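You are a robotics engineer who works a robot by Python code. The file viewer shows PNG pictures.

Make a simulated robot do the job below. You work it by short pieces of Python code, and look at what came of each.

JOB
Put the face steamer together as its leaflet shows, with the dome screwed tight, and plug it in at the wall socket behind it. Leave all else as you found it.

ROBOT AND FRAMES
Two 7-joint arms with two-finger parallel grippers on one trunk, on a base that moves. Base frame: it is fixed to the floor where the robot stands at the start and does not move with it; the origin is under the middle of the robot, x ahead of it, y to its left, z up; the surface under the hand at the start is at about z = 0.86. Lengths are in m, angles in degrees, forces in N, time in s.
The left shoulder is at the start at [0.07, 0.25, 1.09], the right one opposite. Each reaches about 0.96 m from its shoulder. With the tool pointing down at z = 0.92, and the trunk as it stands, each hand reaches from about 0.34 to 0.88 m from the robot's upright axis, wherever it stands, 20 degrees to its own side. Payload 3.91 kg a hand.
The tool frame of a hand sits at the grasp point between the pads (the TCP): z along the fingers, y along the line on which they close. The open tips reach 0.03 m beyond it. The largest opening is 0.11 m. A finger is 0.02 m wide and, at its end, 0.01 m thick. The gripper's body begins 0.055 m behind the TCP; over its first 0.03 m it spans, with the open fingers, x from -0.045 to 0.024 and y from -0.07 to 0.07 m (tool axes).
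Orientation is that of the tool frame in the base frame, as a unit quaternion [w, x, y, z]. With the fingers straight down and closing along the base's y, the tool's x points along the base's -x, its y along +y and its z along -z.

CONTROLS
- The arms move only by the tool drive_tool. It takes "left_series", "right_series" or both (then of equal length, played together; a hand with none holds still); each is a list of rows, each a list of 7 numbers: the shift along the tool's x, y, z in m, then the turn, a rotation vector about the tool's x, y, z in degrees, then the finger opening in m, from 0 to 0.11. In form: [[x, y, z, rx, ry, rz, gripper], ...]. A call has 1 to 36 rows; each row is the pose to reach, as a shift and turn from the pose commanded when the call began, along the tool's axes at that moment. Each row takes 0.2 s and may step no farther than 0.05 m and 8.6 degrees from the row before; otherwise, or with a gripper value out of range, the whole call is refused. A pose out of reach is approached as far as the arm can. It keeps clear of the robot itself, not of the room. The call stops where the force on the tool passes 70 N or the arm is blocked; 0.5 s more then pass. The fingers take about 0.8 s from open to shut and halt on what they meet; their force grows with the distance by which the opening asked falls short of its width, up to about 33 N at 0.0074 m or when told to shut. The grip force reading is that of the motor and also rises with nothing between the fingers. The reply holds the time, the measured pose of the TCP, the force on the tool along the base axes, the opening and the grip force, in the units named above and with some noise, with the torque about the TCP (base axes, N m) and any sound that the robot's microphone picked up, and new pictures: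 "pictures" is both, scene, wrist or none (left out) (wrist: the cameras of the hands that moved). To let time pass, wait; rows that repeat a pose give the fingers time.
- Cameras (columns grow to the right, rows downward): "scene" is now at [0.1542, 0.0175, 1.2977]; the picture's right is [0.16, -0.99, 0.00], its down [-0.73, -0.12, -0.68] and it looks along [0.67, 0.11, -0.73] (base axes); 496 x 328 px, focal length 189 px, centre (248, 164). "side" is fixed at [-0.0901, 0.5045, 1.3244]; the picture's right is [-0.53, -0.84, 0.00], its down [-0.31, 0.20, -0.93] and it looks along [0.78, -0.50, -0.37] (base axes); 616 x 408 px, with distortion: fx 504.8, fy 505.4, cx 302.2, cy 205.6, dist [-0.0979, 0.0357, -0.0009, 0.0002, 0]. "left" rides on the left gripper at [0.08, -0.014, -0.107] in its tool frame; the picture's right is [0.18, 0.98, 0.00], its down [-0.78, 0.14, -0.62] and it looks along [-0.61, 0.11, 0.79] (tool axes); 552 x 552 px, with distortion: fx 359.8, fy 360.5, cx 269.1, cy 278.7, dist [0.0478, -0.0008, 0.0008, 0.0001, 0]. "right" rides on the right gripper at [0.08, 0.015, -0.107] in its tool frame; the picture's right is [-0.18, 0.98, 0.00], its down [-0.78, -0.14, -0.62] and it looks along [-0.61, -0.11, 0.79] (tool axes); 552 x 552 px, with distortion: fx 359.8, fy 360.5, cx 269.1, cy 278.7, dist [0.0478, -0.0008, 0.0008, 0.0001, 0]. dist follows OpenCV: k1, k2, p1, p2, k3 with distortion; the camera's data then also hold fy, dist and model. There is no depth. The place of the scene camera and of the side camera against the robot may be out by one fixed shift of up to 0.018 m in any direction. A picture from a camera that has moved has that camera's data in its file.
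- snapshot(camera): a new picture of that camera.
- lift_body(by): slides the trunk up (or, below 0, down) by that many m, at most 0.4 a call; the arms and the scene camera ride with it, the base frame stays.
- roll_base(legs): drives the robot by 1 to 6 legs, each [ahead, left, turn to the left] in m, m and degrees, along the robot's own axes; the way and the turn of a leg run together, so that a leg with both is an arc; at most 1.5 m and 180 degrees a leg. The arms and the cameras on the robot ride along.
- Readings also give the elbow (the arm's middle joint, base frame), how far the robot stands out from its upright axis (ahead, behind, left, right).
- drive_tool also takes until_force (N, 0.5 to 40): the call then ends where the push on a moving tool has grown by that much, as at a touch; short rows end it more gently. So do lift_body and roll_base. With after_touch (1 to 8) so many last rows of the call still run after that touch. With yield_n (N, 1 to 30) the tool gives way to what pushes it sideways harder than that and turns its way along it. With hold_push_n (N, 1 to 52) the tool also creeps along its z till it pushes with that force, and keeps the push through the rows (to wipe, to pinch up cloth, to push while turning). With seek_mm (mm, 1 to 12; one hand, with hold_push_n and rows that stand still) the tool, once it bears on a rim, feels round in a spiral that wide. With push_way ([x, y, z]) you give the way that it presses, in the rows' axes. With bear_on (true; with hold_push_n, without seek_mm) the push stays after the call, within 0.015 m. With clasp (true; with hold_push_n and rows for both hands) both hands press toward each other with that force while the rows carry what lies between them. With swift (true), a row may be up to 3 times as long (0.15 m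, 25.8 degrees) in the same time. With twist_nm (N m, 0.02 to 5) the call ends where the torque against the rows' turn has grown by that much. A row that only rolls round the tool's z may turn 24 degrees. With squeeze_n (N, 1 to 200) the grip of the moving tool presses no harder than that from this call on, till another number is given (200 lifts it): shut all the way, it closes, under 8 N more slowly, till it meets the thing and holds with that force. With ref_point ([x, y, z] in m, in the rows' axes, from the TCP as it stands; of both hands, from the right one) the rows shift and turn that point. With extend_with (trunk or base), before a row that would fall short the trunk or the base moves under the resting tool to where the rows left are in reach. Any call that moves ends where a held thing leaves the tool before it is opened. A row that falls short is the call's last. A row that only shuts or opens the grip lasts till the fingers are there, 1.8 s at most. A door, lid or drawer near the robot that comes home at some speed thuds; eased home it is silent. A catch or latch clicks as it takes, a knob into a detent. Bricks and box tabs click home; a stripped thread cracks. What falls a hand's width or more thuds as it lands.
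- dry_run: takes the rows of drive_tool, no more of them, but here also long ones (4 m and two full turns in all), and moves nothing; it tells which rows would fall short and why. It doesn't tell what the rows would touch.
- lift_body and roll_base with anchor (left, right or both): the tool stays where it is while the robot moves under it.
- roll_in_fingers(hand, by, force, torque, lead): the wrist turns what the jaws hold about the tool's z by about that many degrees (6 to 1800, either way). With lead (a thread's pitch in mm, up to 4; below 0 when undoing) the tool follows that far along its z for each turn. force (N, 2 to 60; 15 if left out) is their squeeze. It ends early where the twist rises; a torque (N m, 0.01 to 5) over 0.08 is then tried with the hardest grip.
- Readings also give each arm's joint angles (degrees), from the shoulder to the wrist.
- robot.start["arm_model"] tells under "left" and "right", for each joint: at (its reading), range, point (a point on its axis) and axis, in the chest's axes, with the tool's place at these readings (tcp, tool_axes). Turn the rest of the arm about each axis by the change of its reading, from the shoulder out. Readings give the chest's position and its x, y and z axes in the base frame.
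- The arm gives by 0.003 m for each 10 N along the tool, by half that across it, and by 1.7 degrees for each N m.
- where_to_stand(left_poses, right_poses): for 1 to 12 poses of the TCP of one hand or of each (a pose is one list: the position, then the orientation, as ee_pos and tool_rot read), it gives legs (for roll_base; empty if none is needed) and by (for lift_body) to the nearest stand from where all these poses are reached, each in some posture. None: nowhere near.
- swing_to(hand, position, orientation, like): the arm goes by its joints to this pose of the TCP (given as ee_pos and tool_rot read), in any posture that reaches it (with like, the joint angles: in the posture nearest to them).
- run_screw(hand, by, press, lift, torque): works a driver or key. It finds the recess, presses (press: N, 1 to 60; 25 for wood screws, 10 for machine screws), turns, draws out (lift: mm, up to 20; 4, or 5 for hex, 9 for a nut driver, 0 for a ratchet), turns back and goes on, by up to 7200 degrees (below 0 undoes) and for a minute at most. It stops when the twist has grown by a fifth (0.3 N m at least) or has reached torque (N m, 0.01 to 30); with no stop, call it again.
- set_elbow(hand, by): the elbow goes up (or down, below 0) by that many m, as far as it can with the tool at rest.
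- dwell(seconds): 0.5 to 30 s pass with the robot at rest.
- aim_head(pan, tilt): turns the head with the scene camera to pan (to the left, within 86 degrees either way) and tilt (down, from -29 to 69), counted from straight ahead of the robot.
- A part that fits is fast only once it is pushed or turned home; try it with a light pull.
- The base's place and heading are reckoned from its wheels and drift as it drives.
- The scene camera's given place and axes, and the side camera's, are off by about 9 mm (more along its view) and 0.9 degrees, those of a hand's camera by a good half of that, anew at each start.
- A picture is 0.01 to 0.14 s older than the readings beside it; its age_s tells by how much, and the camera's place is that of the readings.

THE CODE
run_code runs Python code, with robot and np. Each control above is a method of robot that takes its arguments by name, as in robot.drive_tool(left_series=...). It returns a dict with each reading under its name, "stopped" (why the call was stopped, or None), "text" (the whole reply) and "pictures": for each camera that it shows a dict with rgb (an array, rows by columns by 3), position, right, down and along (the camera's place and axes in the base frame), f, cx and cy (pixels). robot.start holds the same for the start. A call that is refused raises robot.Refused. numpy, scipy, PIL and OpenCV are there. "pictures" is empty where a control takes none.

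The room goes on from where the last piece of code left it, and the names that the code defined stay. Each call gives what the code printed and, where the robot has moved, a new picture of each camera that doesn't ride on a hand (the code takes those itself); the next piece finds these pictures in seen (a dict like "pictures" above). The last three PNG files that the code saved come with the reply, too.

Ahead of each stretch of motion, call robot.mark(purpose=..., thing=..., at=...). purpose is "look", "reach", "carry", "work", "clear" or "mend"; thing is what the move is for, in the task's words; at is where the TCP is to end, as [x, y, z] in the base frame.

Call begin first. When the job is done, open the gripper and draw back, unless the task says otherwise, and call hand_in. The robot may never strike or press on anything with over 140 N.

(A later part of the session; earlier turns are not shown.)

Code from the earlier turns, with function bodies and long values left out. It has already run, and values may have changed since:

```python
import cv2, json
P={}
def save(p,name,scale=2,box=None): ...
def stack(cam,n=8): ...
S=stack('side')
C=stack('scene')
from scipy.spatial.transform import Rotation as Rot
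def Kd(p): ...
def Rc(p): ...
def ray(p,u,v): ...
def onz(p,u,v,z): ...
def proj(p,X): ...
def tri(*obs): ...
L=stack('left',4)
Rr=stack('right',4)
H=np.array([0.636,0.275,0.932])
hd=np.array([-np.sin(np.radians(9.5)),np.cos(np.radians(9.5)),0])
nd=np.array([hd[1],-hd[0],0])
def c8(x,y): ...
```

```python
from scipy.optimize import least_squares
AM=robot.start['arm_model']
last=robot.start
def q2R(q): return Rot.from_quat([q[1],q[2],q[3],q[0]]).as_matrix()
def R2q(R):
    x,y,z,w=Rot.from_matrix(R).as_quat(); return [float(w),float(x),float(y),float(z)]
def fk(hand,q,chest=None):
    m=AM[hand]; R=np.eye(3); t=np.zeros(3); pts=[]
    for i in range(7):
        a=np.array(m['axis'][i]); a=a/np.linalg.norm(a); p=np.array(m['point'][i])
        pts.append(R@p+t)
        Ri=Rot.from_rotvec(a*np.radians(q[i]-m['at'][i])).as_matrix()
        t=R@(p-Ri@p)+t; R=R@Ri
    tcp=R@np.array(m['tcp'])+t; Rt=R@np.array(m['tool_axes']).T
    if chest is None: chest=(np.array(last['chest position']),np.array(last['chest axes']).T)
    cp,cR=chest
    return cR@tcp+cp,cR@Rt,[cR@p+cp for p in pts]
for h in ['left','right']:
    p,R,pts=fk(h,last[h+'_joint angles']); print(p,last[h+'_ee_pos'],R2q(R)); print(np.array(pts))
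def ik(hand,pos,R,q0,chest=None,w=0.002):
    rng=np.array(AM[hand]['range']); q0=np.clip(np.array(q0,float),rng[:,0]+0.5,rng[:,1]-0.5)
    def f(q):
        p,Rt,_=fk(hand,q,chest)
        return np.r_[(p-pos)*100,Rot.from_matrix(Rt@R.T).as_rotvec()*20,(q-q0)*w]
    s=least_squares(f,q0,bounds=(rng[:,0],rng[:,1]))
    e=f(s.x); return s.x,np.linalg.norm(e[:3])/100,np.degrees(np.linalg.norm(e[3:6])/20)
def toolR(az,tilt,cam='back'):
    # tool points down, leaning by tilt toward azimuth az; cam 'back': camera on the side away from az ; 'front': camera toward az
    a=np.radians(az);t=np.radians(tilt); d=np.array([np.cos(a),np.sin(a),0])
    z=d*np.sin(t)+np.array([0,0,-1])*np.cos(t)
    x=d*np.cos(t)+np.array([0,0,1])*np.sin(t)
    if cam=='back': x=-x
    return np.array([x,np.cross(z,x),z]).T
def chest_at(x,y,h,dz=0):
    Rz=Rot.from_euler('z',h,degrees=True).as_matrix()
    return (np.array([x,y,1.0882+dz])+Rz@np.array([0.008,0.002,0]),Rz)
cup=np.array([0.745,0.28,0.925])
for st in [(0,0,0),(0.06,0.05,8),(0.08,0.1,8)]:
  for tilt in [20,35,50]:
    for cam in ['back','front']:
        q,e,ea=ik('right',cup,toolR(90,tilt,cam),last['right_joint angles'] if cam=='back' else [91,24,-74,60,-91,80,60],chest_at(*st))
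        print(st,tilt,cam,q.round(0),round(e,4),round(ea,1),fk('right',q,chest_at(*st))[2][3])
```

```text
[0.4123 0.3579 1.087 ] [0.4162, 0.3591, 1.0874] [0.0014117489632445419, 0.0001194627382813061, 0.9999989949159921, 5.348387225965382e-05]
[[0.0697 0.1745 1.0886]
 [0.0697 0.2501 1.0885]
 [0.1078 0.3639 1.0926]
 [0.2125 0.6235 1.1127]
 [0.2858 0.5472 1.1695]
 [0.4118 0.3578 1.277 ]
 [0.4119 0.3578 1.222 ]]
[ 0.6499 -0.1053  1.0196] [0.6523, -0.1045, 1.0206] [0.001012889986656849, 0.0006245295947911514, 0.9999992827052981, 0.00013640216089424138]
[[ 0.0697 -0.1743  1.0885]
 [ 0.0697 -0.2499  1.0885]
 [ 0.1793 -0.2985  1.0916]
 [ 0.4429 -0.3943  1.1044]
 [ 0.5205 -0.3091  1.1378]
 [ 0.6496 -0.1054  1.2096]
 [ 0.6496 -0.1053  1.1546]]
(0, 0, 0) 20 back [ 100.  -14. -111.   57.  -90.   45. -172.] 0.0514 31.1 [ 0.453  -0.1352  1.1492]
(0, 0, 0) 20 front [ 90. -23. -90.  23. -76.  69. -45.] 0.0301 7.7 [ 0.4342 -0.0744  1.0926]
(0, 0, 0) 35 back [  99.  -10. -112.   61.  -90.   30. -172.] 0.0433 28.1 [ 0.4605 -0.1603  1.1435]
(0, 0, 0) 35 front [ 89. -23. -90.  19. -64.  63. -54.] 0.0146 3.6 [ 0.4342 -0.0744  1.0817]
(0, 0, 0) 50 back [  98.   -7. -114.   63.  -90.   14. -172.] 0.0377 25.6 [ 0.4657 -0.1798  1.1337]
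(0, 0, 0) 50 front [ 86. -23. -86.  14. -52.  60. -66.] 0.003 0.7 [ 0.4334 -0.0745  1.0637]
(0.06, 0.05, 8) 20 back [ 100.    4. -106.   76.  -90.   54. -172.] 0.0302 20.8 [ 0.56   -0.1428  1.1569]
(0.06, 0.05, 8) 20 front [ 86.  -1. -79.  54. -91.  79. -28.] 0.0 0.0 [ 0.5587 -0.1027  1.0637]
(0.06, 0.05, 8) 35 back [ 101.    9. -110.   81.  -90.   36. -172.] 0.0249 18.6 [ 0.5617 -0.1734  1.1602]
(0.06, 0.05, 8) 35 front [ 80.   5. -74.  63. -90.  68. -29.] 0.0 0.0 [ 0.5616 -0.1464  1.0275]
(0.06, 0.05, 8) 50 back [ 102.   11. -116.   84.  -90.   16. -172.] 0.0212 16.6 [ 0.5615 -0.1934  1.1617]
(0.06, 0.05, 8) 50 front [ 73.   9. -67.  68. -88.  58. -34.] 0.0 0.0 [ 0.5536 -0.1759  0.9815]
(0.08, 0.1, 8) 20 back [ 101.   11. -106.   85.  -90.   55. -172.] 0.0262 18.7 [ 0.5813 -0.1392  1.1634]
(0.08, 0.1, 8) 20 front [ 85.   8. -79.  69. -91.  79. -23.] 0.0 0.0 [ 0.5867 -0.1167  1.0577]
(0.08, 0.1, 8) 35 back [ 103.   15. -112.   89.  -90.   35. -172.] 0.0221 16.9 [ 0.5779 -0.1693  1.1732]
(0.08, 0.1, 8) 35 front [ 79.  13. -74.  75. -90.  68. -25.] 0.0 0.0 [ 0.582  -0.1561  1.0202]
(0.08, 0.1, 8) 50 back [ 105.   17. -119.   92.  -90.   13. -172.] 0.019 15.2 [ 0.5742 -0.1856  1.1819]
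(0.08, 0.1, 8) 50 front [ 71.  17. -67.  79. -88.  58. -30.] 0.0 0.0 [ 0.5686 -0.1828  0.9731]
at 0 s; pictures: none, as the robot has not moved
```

```python
from scipy.spatial.transform import Slerp
from scipy.interpolate import PchipInterpolator
def upd(r):
    global last
    last=r; return r
def pose(h,r=None):
    r=r or last
    return np.array(r[h+'_ee_pos'],float),q2R(r[h+'_tool_rot'])
WID={'left':0.11,'right':0.11}
def rows_for(h,wps,step=0.035,astep=7.5,n=None,ease=True,p0=None,R0=None):
    if p0 is None: p0,R0=pose(h)
    Ps=[p0];Rs=[R0];Ws=[WID[h]]
    for p,R,w in wps:
        Ps.append(np.array(p,float) if p is not None else Ps[-1]);Rs.append(R if R is not None else Rs[-1]);Ws.append(Ws[-1] if w is None else w)
    c=[0]
    for i in range(1,len(Ps)):
        d=np.linalg.norm(Ps[i]-Ps[i-1])/step; a=np.degrees(Rot.from_matrix(Rs[i]@Rs[i-1].T).magnitude())/astep
        c.append(c[-1]+max(d,a,0.3))
    c=np.array(c); fp=PchipInterpolator(c,np.array(Ps)); fr=Slerp(c,Rot.from_matrix(np.array(Rs)))
    N=n or max(1,int(np.ceil(c[-1]*(1.12 if ease else 1))))
    while True:
        u=np.arange(1,N+1)/N
        if ease and N>=4:
            v=np.ones(N); v[0]=0.6; v[-1]=0.4; v[-2]=0.8; u=np.cumsum(v)/v.sum()
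        s=np.clip(u*c[-1],0,c[-1]); rows=[];ok=True;pp=p0;Rp=R0
        for si in s:
            p=fp(si);R=fr(si).as_matrix()
            if np.linalg.norm(p-pp)>0.048 or np.degrees(Rot.from_matrix(R@Rp.T).magnitude())>8.4: ok=False
            pp=p;Rp=R
            rows.append([*map(float,R0.T@(p-p0)),*map(float,np.degrees(Rot.from_matrix(R0.T@R).as_rotvec())),float(np.clip(np.interp(si,c,Ws),0,0.11))])
        if ok or n: break
        N+=1
    return rows
def show(r,hs=('left','right')):
    print('t',r['t'],'stopped',r['stopped'])
    for h in hs:
        print(h,'pos',r[h+'_ee_pos'],'rot',r[h+'_tool_rot'],'F',r[h+'_ft_force'],'M',r[h+'_moment'],'w',r[h+'_width'],'g',r[h+'_gripper_force'],'q',r[h+'_joint angles'],'elb',r[h+'_elbow'])
    known=('t:','left_','right_','trunk travel','robot x','stands out','chest','head pan')
    for l in r['text'].split('\n'):
        if not l.startswith(known): print('  >',l)
def move(h,wps,step=0.035,astep=7.5,n=None,ease=True,hold=0,dry=False,**kw):
    rows=rows_for(h,wps,step,astep,n,ease); rows+= [rows[-1]]*hold
    if dry:
        r=robot.dry_run(**{h+'_series':rows}); print(len(rows),r['text']); return r
    r=upd(robot.drive_tool(**{h+'_series':rows},**kw)); WID[h]=rows[-1][6]; show(r,(h,)); return r
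def move2(wl,wr,step=0.035,astep=7.5,dry=False,**kw):
    n=max(len(rows_for('left',wl,step,astep)),len(rows_for('right',wr,step,astep)))
    a=rows_for('left',wl,step,astep,n);b=rows_for('right',wr,step,astep,n)
    if dry:
        r=robot.dry_run(left_series=a,right_series=b); print(n,r['text']); return r
    r=upd(robot.drive_tool(left_series=a,right_series=b,**kw)); WID['left']=a[-1][6];WID['right']=b[-1][6]; show(r); return r
for st in [(0,0,15),(0.03,0,15),(0,0,20)]:
    for tilt in [30,40]:
        q,e,ea=ik('right',cup,toolR(92,tilt,'front'),[91,24,-74,60,-91,80,-30],chest_at(*st))
        print(st,tilt,q.round(0),round(e,4),round(ea,1),fk('right',q,chest_at(*st))[2][3])
move('right',[((0.55,-0.17,1.05),toolR(75,35,'front'),0.085)],dry=True)
```

```text
(0, 0, 15) 30 [ 84.   0. -73.  41. -88.  73. -40.] 0.0 0.0 [ 0.5163 -0.1015  1.0533]
(0, 0, 15) 40 [ 80.   4. -69.  47. -86.  66. -41.] 0.0 0.0 [ 0.5213 -0.1309  1.0281]
(0.03, 0, 15) 30 [ 83.   4. -74.  52. -89.  72. -33.] 0.0 0.0 [ 0.5526 -0.1264  1.046 ]
(0.03, 0, 15) 40 [ 79.   8. -71.  57. -87.  65. -34.] 0.0 0.0 [ 0.5546 -0.1533  1.0206]
(0, 0, 20) 30 [ 83.  10. -73.  51. -89.  72. -34.] 0.0 0.0 [ 0.5429 -0.1202  1.0463]
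(0, 0, 20) 40 [ 79.  14. -69.  56. -86.  65. -36.] 0.0 0.0 [ 0.5446 -0.1469  1.0214]
17 every row is in reach
at 0 s; pictures: scene, side
```

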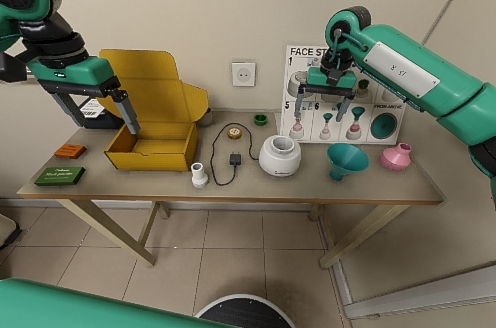

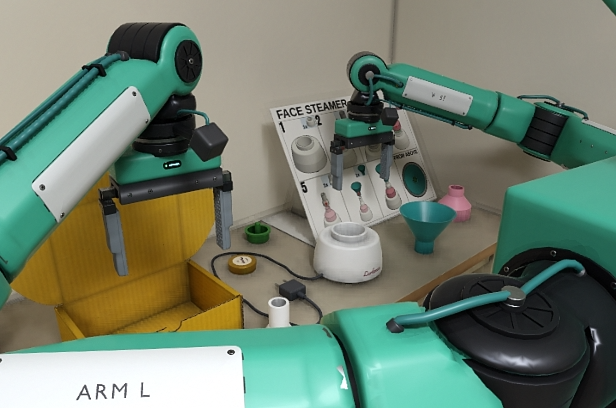

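```python
robot.mark(purpose='look',thing='leaflet',at=[0.525,-0.165,1.05])
r=move('right',[((0.525,-0.165,1.05),toolR(75,35,'front'),0.085)],astep=8)
S1=stack('side');C1=stack('scene');R1=stack('right',3)
save(S1,'a.png',6,(260,85,480,290)); save(C1,'b.png',8,(270,35,420,190)); save(R1,'c.png',2)
```

```text
t 2.0 stopped stopped in row 8 (right hand): the arm was blocked (forearm on something outside); the commanded pose is now the measured one
right pos [0.6033, -0.1276, 1.03] rot [-0.081, 0.342, 0.93, 0.107] F [0.4, 0.2, -0.5] M [-0.02, -0.03, 0.01] w 0.0968 g 0.0 q [93.7, 35.5, -76.3, 92.0, -74.7, 95.4, -80.0] elb [0.4041, -0.4642, 1.1155]
  > right joints allow a turn about the tool's z of: [260.0, -90.0]
  > the right forearm leant on something, up to 21 N
  > stops so far: 1
  > stopped in row 8 (right hand): the arm was blocked (forearm on something outside); the commanded pose is now the measured one
at 2 s; pictures: scene, side, a.png, b.png, c.png
```

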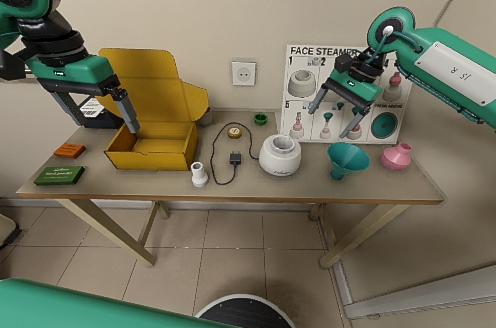

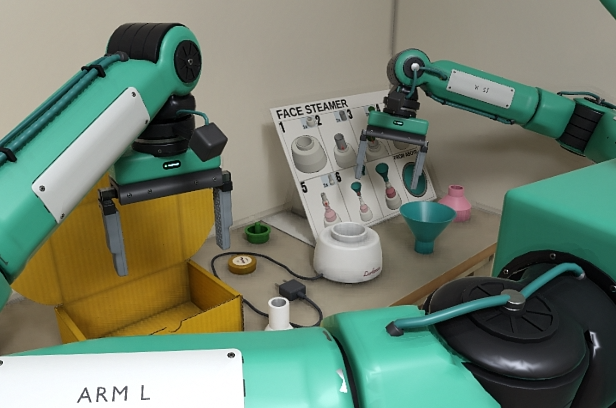

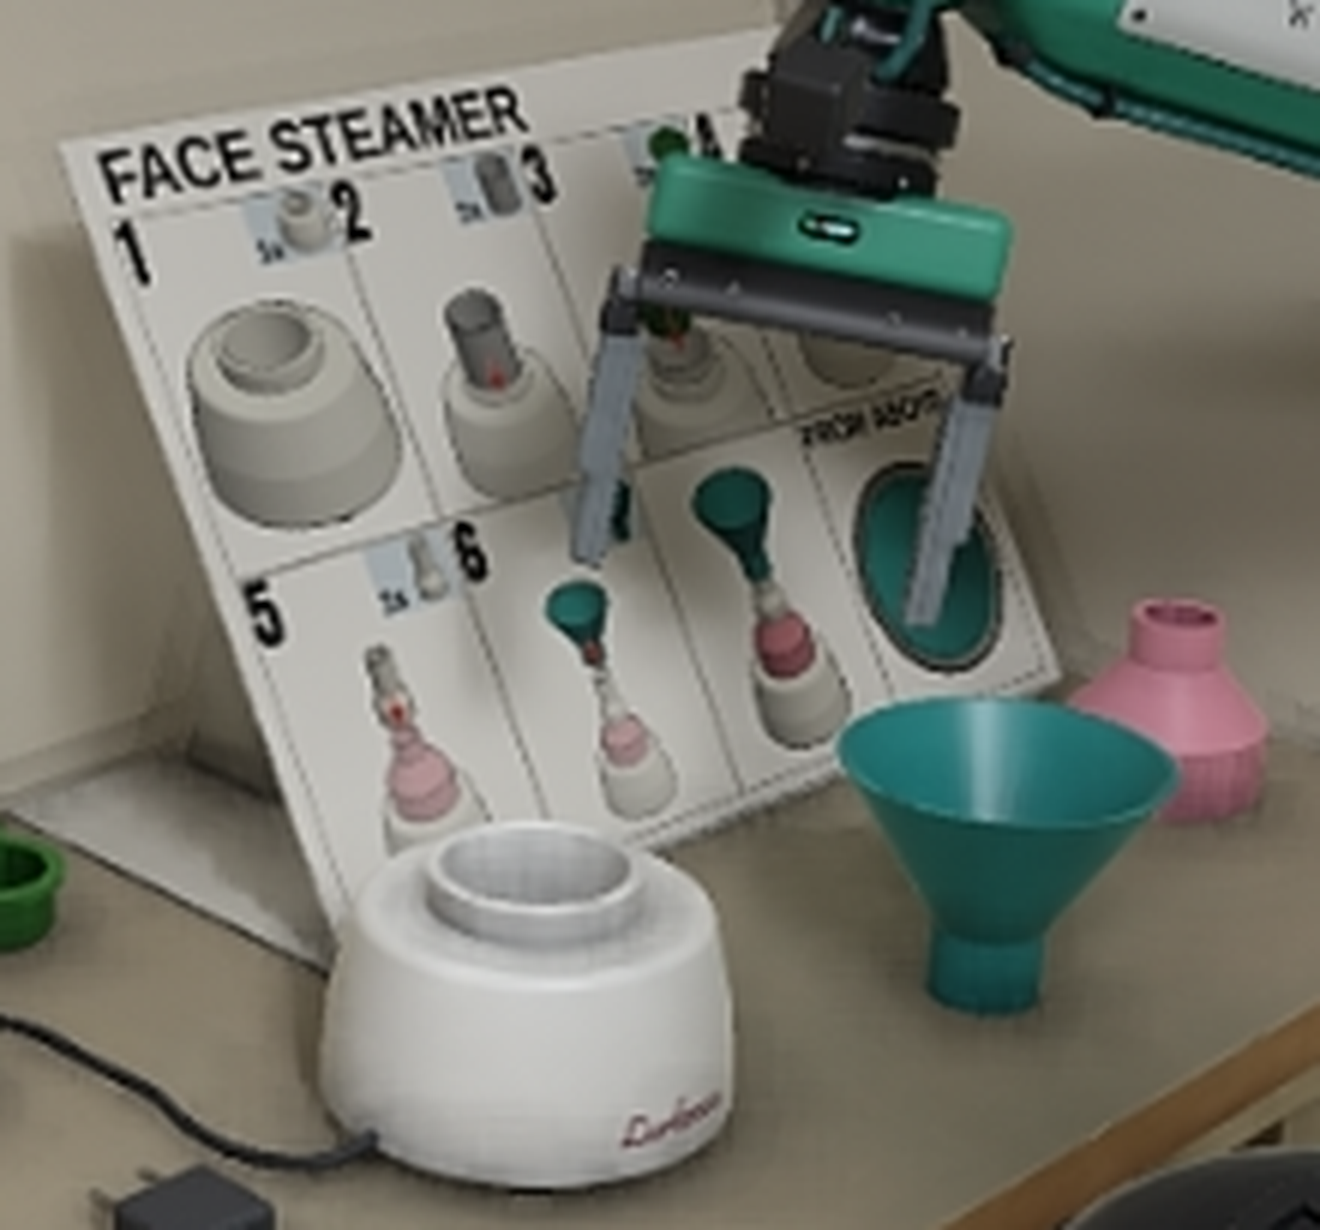

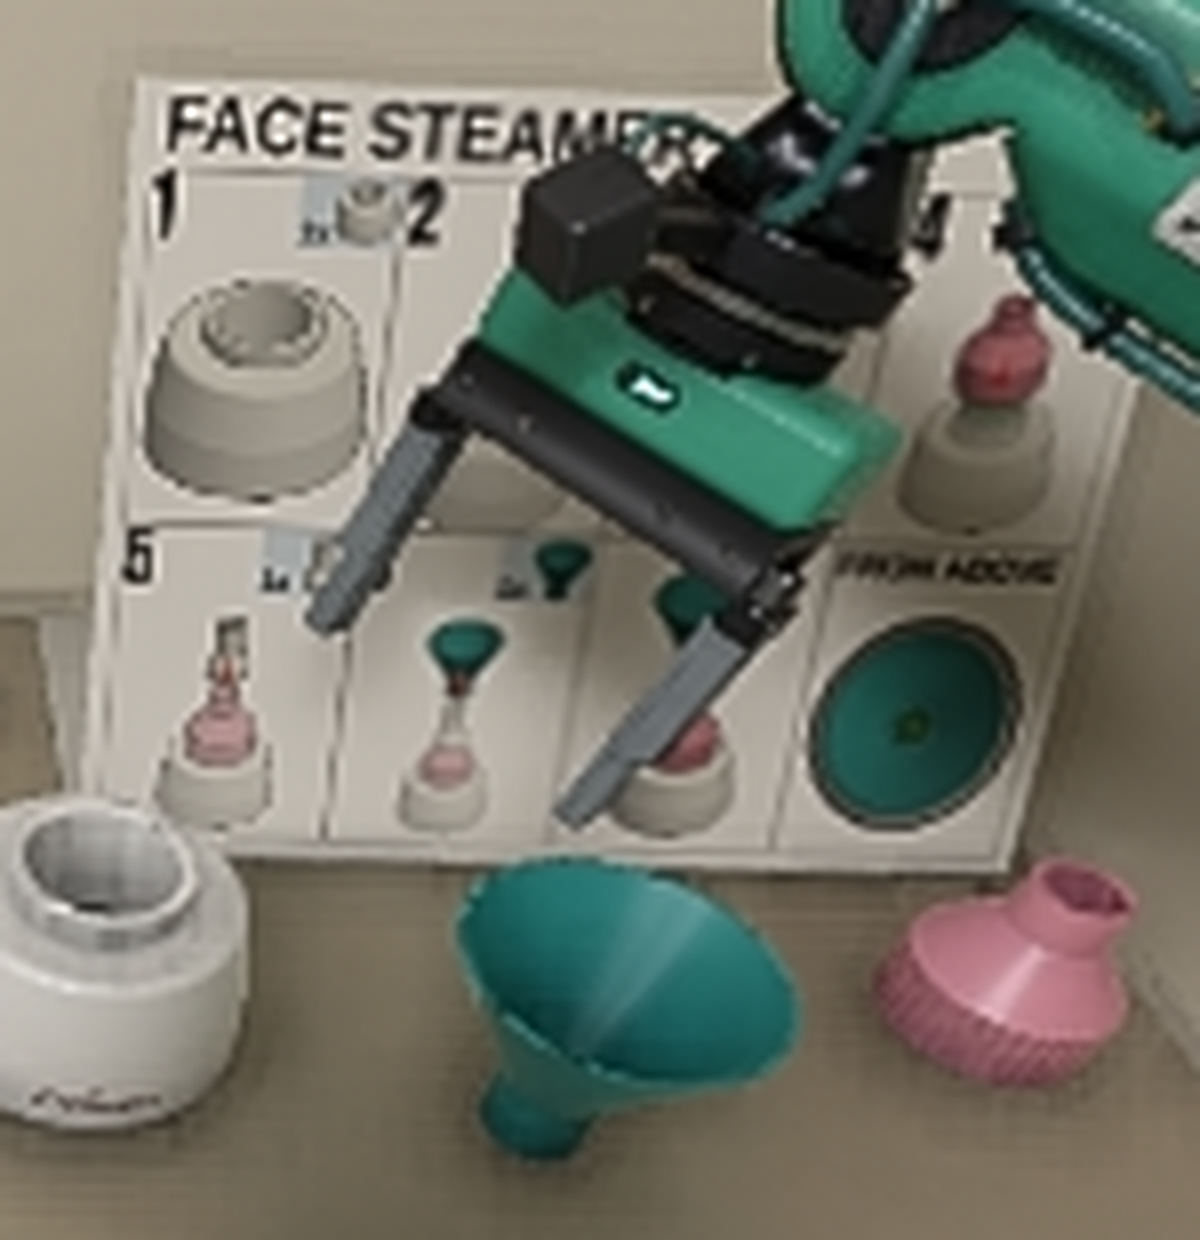

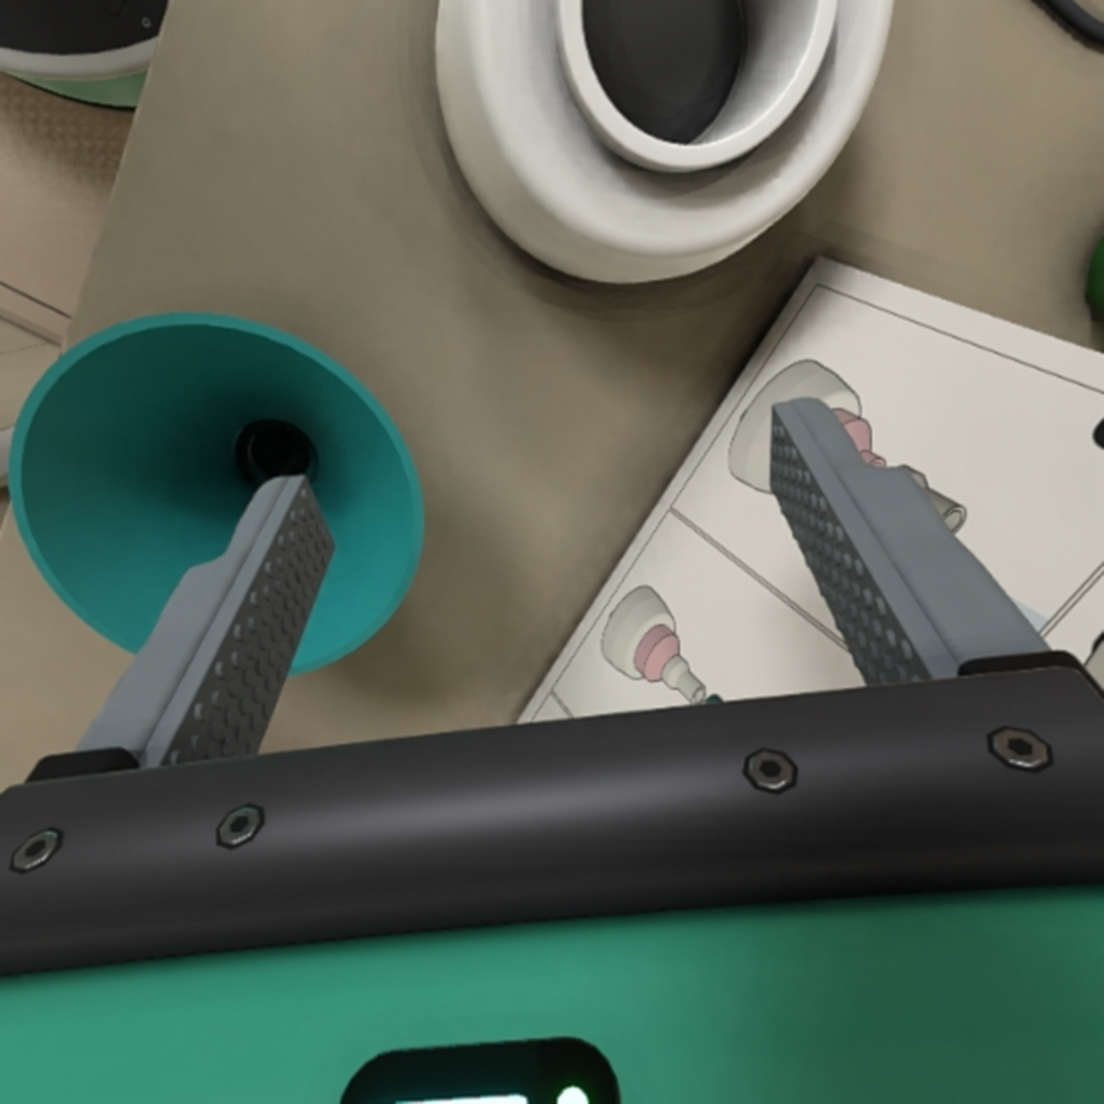

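```python
print(last['text'])
for n,(u,v,z) in dict(skirt1=(1028,925,0),skirt2=(985,760,0),skirt3=(955,660,0),back1=(700,632,0),back2=(130,622,0),bin=(62,695,0),bin2=(62,695,0.3),tabR1=(1332,600,.86),tabR2=(1240,480,.86)).items():
    print(n,onz(C,u/3,v/3,z))
print('corner',tri((C,1345/3,10/3),(S,947/2.4,5/2.4)))
save(C1,'a.png',3)
```

```text
t: 2.0
left_ee_pos: [0.4167, 0.3593, 1.0871]
left_tool_rot: [-0.001, 0.001, 1.0, -0.001]
left_ft_force: [-0.5, -0.3, 0.4]
left_moment: [0.01, 0.01, 0.01]
left_width: 0.11
left_gripper_force: 0.1
left_joint angles: [96.3, 71.2, -63.8, 122.4, 110.4, -115.4, 56.3]
left_elbow: [0.2158, 0.6197, 1.1106]
right_ee_pos: [0.6033, -0.1276, 1.03]
right_tool_rot: [-0.081, 0.342, 0.93, 0.107]
right_ft_force: [0.4, 0.2, -0.5]
right_moment: [-0.02, -0.03, 0.01]
right_width: 0.0968
right_gripper_force: 0.0
right_joint angles: [93.7, 35.5, -76.3, 92.0, -74.7, 95.4, -80.0]
right_elbow: [0.4041, -0.4642, 1.1155]
right joints allow a turn about the tool's z of: [260.0, -90.0]
the right forearm leant on something, up to 21 N
trunk travel left (down, up): [-0.523, 0.417]
robot x, y, heading: [-0.0045, -0.0006, -0.0]
stands out: [0.675, 0.29, 0.704, 0.545]
chest position: [0.0042, 0.0021, 1.0874]
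chest axes: [[1.0, -0.0001, -0.0036], [0.0001, 1.0, -0.0012], [0.0036, 0.0012, 1.0]]
head pan, tilt: [9.2, 47.1]
stops so far: 1
stopped in row 8 (right hand): the arm was blocked (forearm on something outside); the commanded pose is now the measured one
skirt1 [ 0.3566 -0.4764  0.    ]
skirt2 [ 0.6394 -0.4346  0.    ]
skirt3 [ 0.8673 -0.391   0.    ]
back1 [0.8416 0.2416 0.    ]
back2 [0.6345 1.6954 0.    ]
bin [0.442  1.6823 0.    ]
bin2 [0.3754 1.2975 0.3   ]
tabR1 [ 0.5078 -0.4587  0.86  ]
tabR2 [ 0.6561 -0.441   0.86  ]
corner (array([ 0.7801, -0.3152,  1.2834]), [0.0568, 0.0568])
at 2 s; pictures: a.png
```

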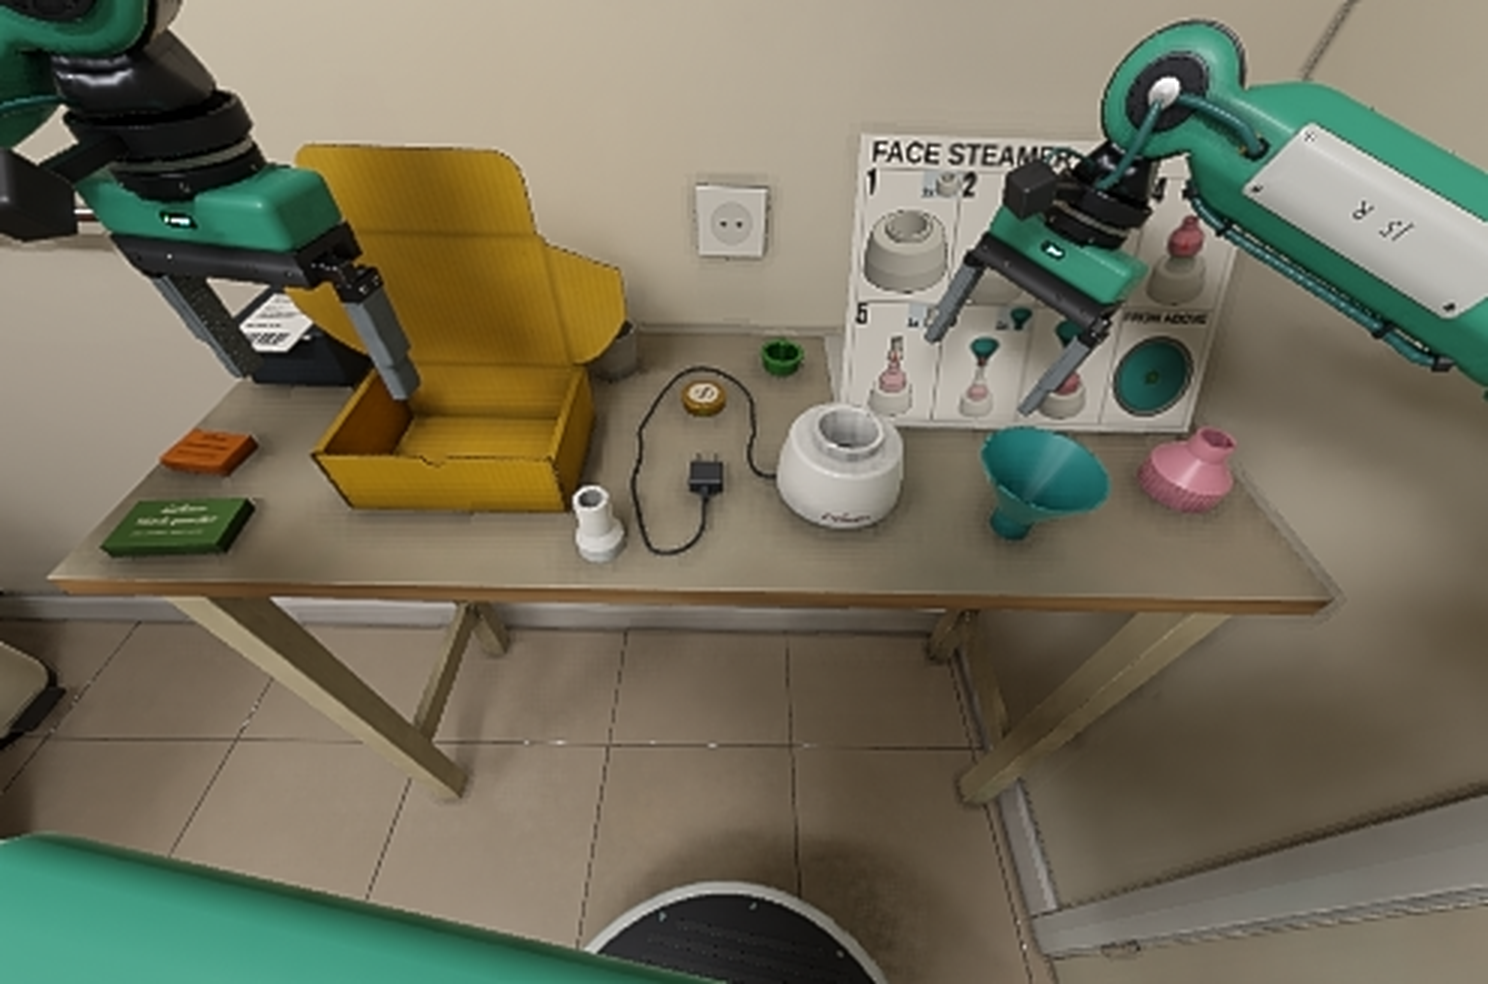

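```python
WID['right']=0.0968
robot.mark(purpose='reach',thing='grey cup',at=[0.603,0.092,1.03])
r=upd(robot.roll_base(legs=[[0,0.22,0]])); print(r['text'])
C2=stack('scene');R2=stack('right',3);S2=stack('side',3)
save(C2,'a.png',3); save(R2,'c.png',2)
```

```text
t: 4.1
left_ee_pos: [0.4176, 0.5816, 1.0861]
left_tool_rot: [-0.001, 0.001, 1.0, -0.001]
left_ft_force: [0.0, 0.1, 0.1]
left_moment: [-0.02, -0.02, -0.03]
left_width: 0.11
left_gripper_force: 0.1
left_joint angles: [96.3, 71.3, -63.8, 122.4, 110.4, -115.4, 56.3]
left_elbow: [0.218, 0.8444, 1.1098]
right_ee_pos: [0.6038, 0.0955, 1.0316]
right_tool_rot: [-0.081, 0.342, 0.93, 0.107]
right_ft_force: [0.9, 0.5, 0.0]
right_moment: [-0.03, 0.02, 0.01]
right_width: 0.0968
right_gripper_force: 0.0
right_joint angles: [93.8, 35.4, -76.3, 92.0, -74.7, 95.4, -80.1]
right_elbow: [0.4062, -0.2426, 1.115]
trunk travel left (down, up): [-0.523, 0.417]
robot x, y, heading: [-0.0008, 0.2193, 0.0]
stands out: [0.675, 0.29, 0.704, 0.544]
chest position: [0.0046, 0.2244, 1.0874]
chest axes: [[1.0, -0.0009, -0.0036], [0.0009, 1.0, -0.0015], [0.0036, 0.0015, 1.0]]
head pan, tilt: [9.2, 47.1]
stops so far: 1
at 4 s; pictures: scene, side, a.png, c.png
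```

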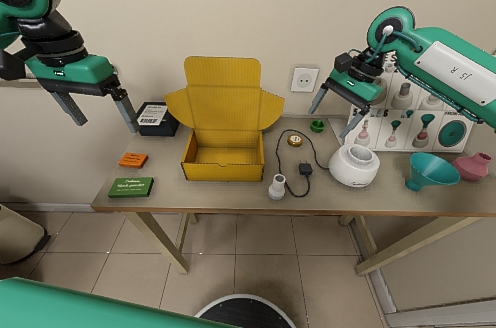

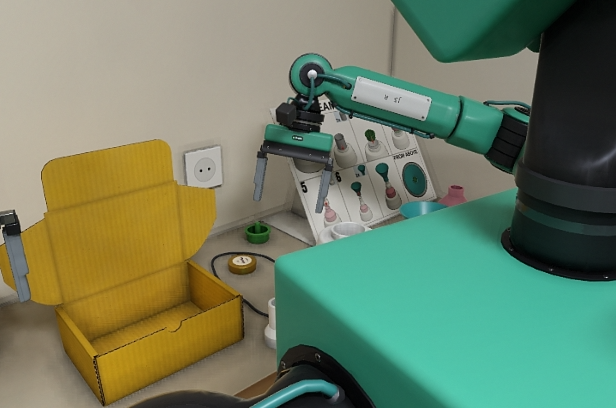

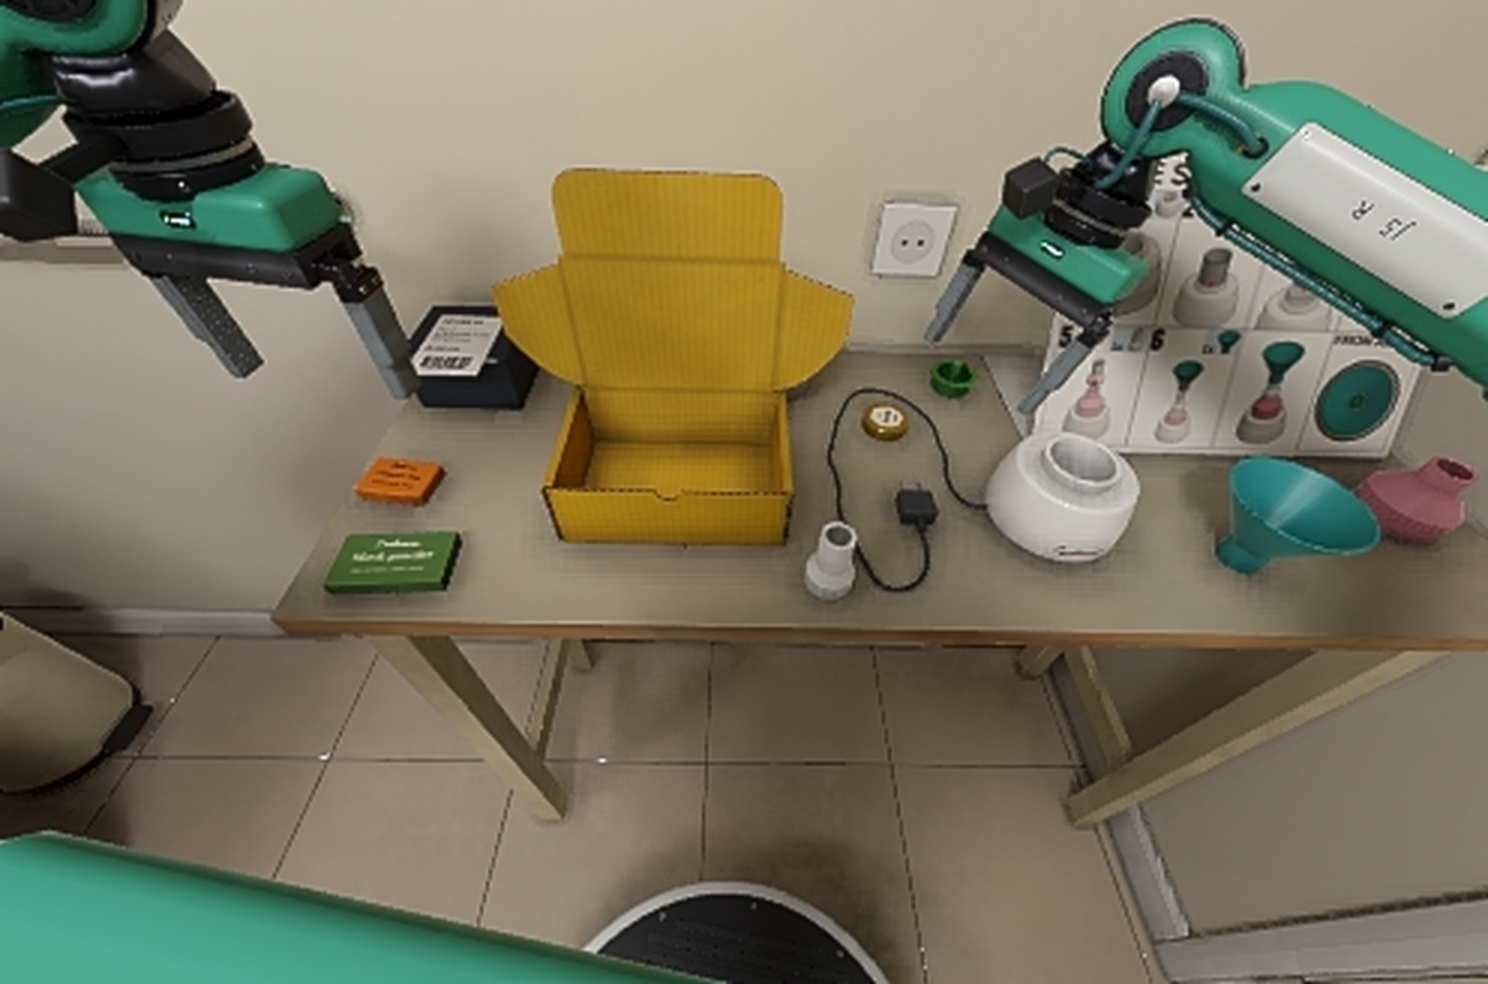

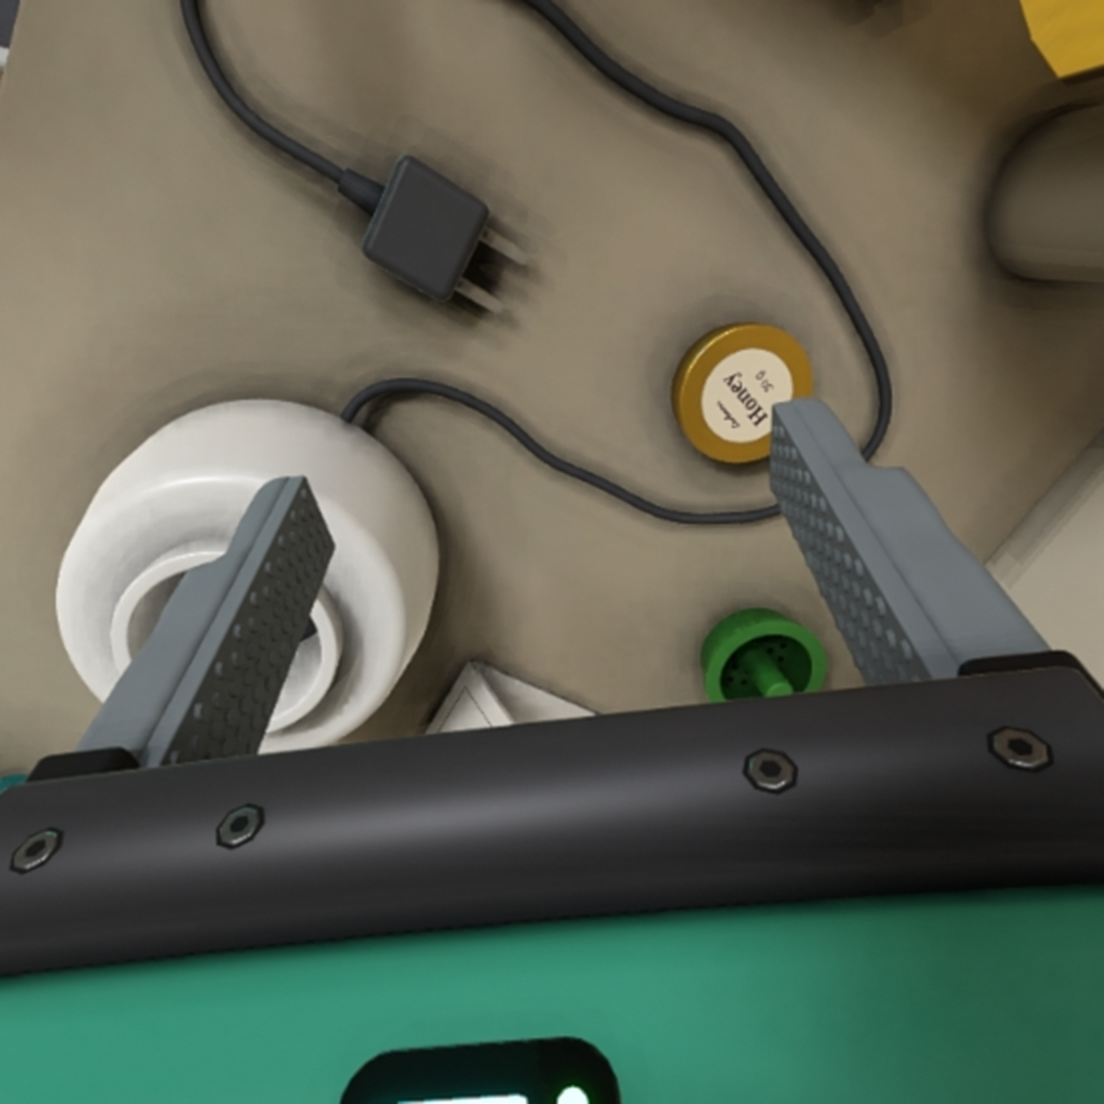

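```python
S2=stack('side',6)
save(S2,'a.png',6,(130,120,290,290)); save(C2,'b.png',10,(240,50,340,150)); save(C1,'c.png',10,(170,40,270,140))
```

```text
at 4 s; pictures: a.png, b.png, c.png
```

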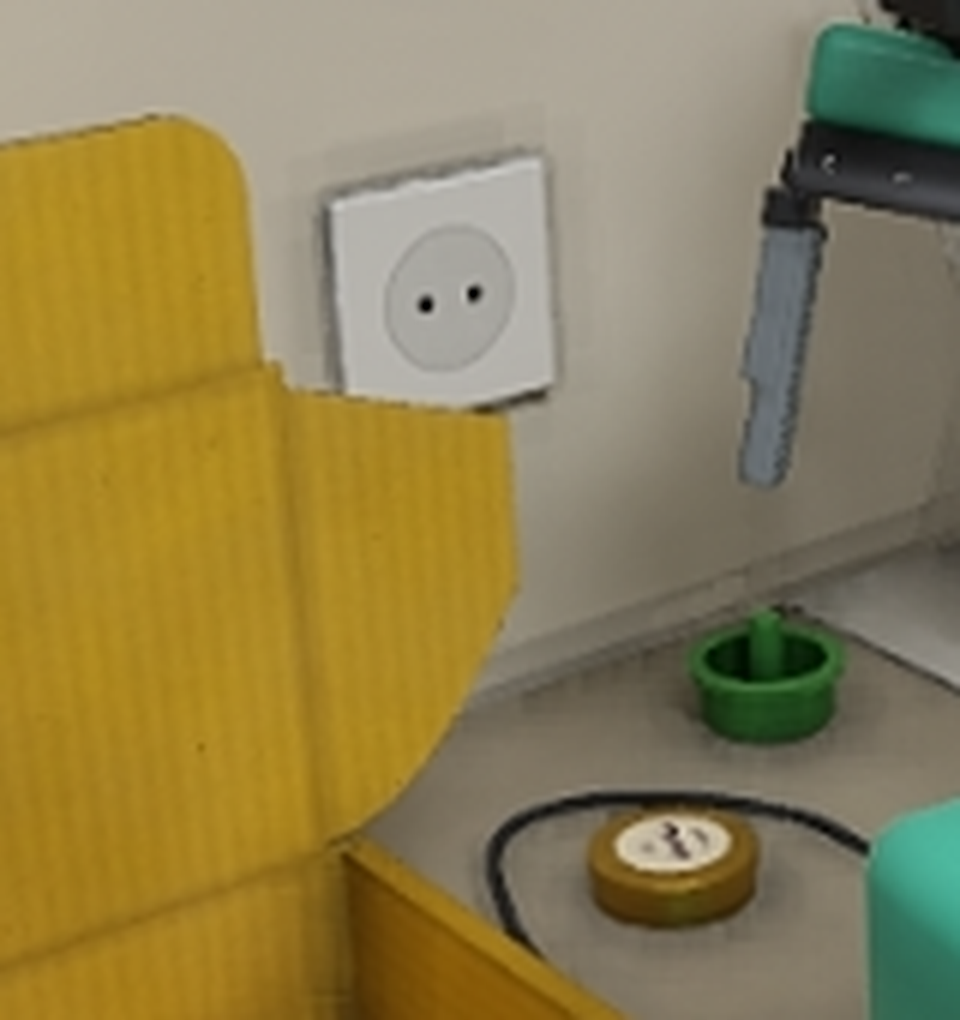

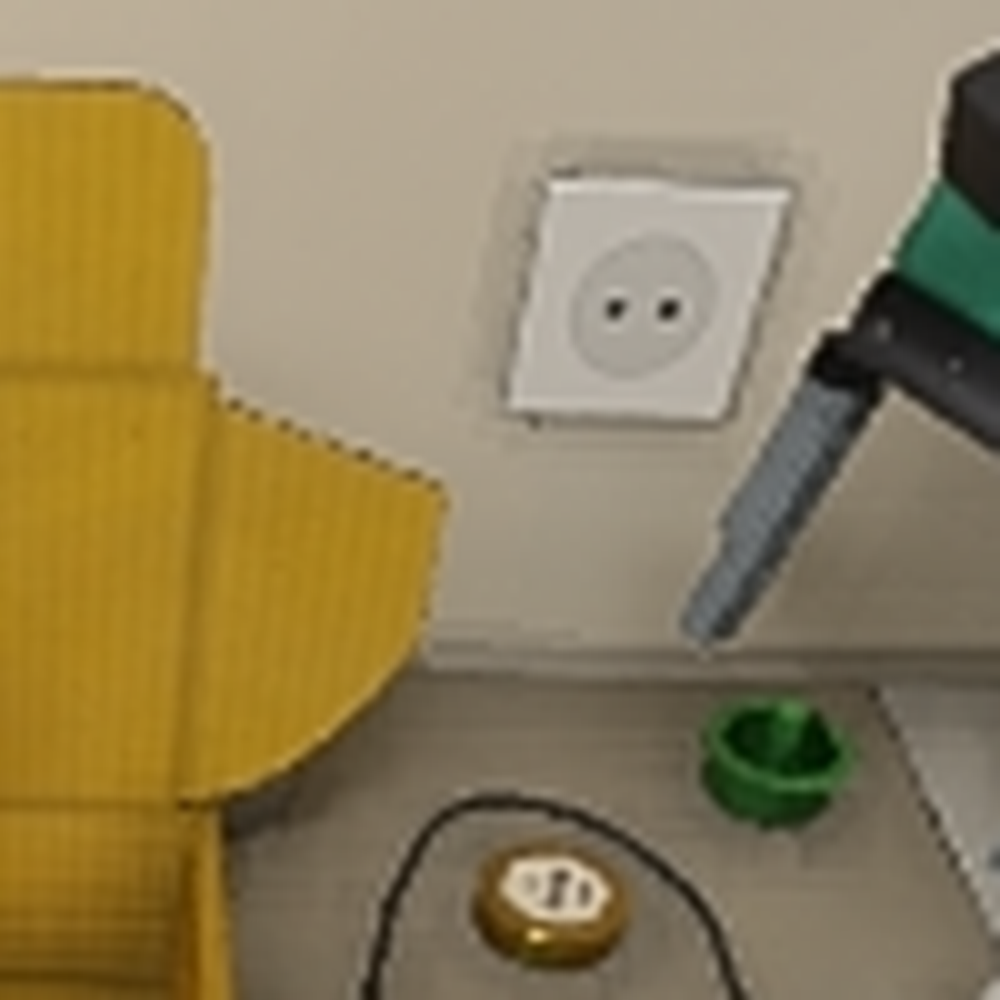

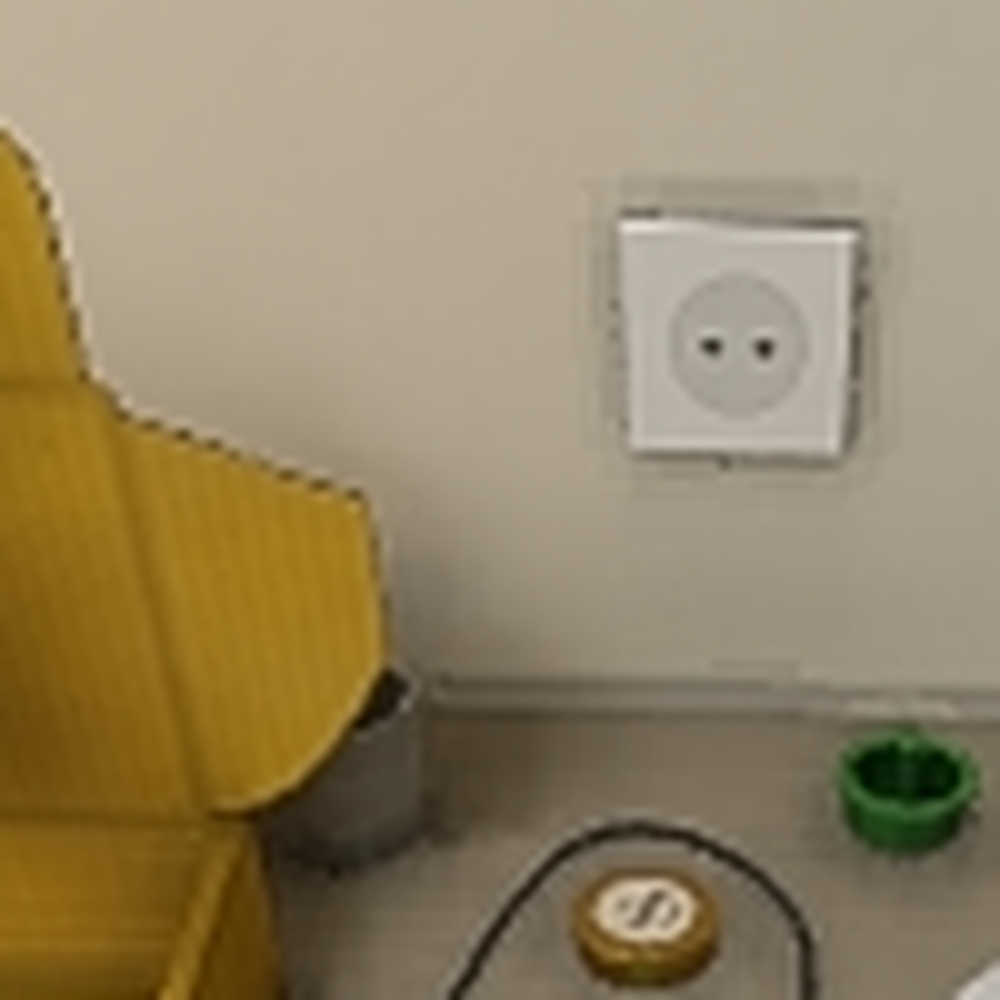

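```python
s2=lambda x,y:(S2,130+x/6,120+y/6); c2=lambda x,y:(C2,240+x/10,50+y/10); c1=lambda x,y:(C1,170+x/10,40+y/10)
for n,o in dict(flap_top=[s2(510,417),c2(446,487),c1(366,497)],flap_low=[s2(520,590),c2(425,635),c1(388,665)],lidfold=[s2(275,365),c2(213,378),c1(103,385)],
  holeL=[s2(426,304),c2(616,308),c1(712,346)],holeR=[s2(474,293),c2(668,309),c1(765,348)],plateTL=[s2(330,207),c2(549,190),c1(620,232)],plateTR=[s2(541,160),c2(788,200),c1(855,240)],plateBR=[s2(553,383),c2(722,418),c1(840,455)],
  stem=[s2(767,615),c2(792,708),c1(908,738)],tin=[s2(672,843),c2(555,890),c1(644,908)],leafback=[s2(780,608),c2(877,690)]).items():
    print(n,tri(*o),tri(*o[1:]) if len(o)>2 else '')
print('R2 tin',onz(R2,748/2,395/2,0.878),'stem',onz(R2,778/2,692/2,0.905),'cup foot', onz(R2,990/2,225/2,0.86), onz(R2,1040/2,280/2,0.86),onz(R2,1060/2,115/2,0.86))
print(tri((R2,748/2,395/2),s2(672,843),c2(555,890),c1(644,908)))
print('leaflet corner',tri((R2,472/2,661/2),(R1,820/2,257/2),(Rr,808/2,292/2)),tri((R1,820/2,257/2),(Rr,808/2,292/2)))
```

```text
flap_top (array([0.6367, 0.2151, 1.0457]), [0.0025, 0.0049, 0.0044]) (array([0.649 , 0.2182, 1.0399]), [0.0036, 0.0036])
flap_low (array([0.6366, 0.2156, 0.9963]), [0.003, 0.0028, 0.002]) (array([0.6453, 0.2179, 0.9923]), [0.0006, 0.0006])
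lidfold (array([0.6287, 0.2801, 1.0751]), [0.0014, 0.0041, 0.0045]) (array([0.6352, 0.2826, 1.0725]), [0.004, 0.004])
holeL (array([0.8474, 0.1569, 1.0084]), [0.002, 0.0049, 0.003]) (array([0.8608, 0.1581, 1.002 ]), [0.0034, 0.0034])
holeR (array([0.851 , 0.1381, 1.0077]), [0.0024, 0.0052, 0.0029]) (array([0.8667, 0.1391, 1.0003]), [0.0032, 0.0032])
plateTL (array([0.8451, 0.188 , 1.0472]), [0.0025, 0.0045, 0.0022]) (array([0.8555, 0.1894, 1.0422]), [0.0029, 0.0029])
plateTR (array([0.8572, 0.1067, 1.0459]), [0.0047, 0.0061, 0.002]) (array([0.8702, 0.1067, 1.0388]), [0.0032, 0.0032])
plateBR (array([0.8533, 0.1098, 0.9689]), [0.0024, 0.0053, 0.0031]) (array([0.8685, 0.1101, 0.9608]), [0.0034, 0.0034])
stem (array([0.7708, 0.0718, 0.9014]), [0.0032, 0.0066, 0.0036]) (array([0.794 , 0.0711, 0.8859]), [0.0031, 0.0031])
tin (array([0.68  , 0.1544, 0.8789]), [0.0031, 0.0056, 0.0044]) (array([0.6968, 0.1566, 0.8662]), [0.0034, 0.0034])
leafback (array([0.8239, 0.035 , 0.8764]), [0.002, 0.002]) 
R2 tin [0.6823 0.1538 0.878 ] stem [0.7712 0.0703 0.905 ] cup foot [0.7196 0.2582 0.86  ] [0.7526 0.2588 0.86  ] [0.71   0.2956 0.86  ]
(array([0.6817, 0.1541, 0.8778]), [0.0007, 0.0035, 0.0058, 0.0039])
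leaflet corner (array([ 0.6725, -0.0125,  0.8639]), [0.0011, 0.0014, 0.0015]) (array([ 0.6293, -0.0454,  0.9779]), [0.0003, 0.0003])
at 4 s; pictures: none, as the robot has not moved
```

```python
print('leaflet TL',tri((C,863/3,135/3),(S,646/2.4,260/2.4)))
def sim(h,wps,**k):
    p0,R0=pose(h); q=last[h+'_joint angles']; out=[]
    for row in rows_for(h,wps,**k):
        p=p0+R0@np.array(row[:3]); R=R0@Rot.from_rotvec(np.radians(row[3:6])).as_matrix()
        q,e,ea=ik(h,p,R,q); pts=fk(h,q)[2]; out.append((p,q,pts[3],pts[5],e,ea))
    for p,q,el,wr,e,ea in out[::2]+[out[-1]]: print(p.round(3),q.round(0),'elb',el.round(3),'wr',wr.round(3),round(e,4),round(ea,1))
wp=[((0.70,0.135,1.025),toolR(80,27,'front') @ Rot.from_euler('z',0,degrees=True).as_matrix(),0.085),((0.741,0.225,0.995),toolR(95,35,'front'),0.08)]
wp[0]=((0.70,0.135,1.025),Slerp([0,1],Rot.from_matrix([pose('right')[1],wp[1][1]]))(0.6).as_matrix(),0.085)
sim('right',wp)
move('right',wp,dry=True)
```

```text
leaflet TL (array([0.8294, 0.0032, 1.1217]), [0.0023, 0.0023])
[0.622 0.097 1.031] [ 93.  34. -76.  87. -74.  95. -79.] elb [ 0.413 -0.233  1.113] wr [0.639 0.043 1.213] 0.0 0.0
[0.675 0.116 1.028] [ 92.  28. -76.  74. -72.  92. -73.] elb [ 0.431 -0.2    1.107] wr [0.694 0.042 1.202] 0.0 0.0
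[0.713 0.151 1.021] [ 91.  23. -75.  65. -71.  88. -65.] elb [ 0.446 -0.164  1.099] wr [0.729 0.058 1.186] 0.0 0.0
[0.737 0.21  1.   ] [ 89.  16. -76.  58. -71.  82. -56.] elb [ 0.46  -0.118  1.087] wr [0.748 0.104 1.158] 0.0 0.0
[0.741 0.225 0.995] [ 89.  14. -76.  56. -71.  80. -54.] elb [ 0.463 -0.107  1.084] wr [0.751 0.116 1.151] 0.0 0.0
8 every row is in reach
at 4 s; pictures: scene, side
```

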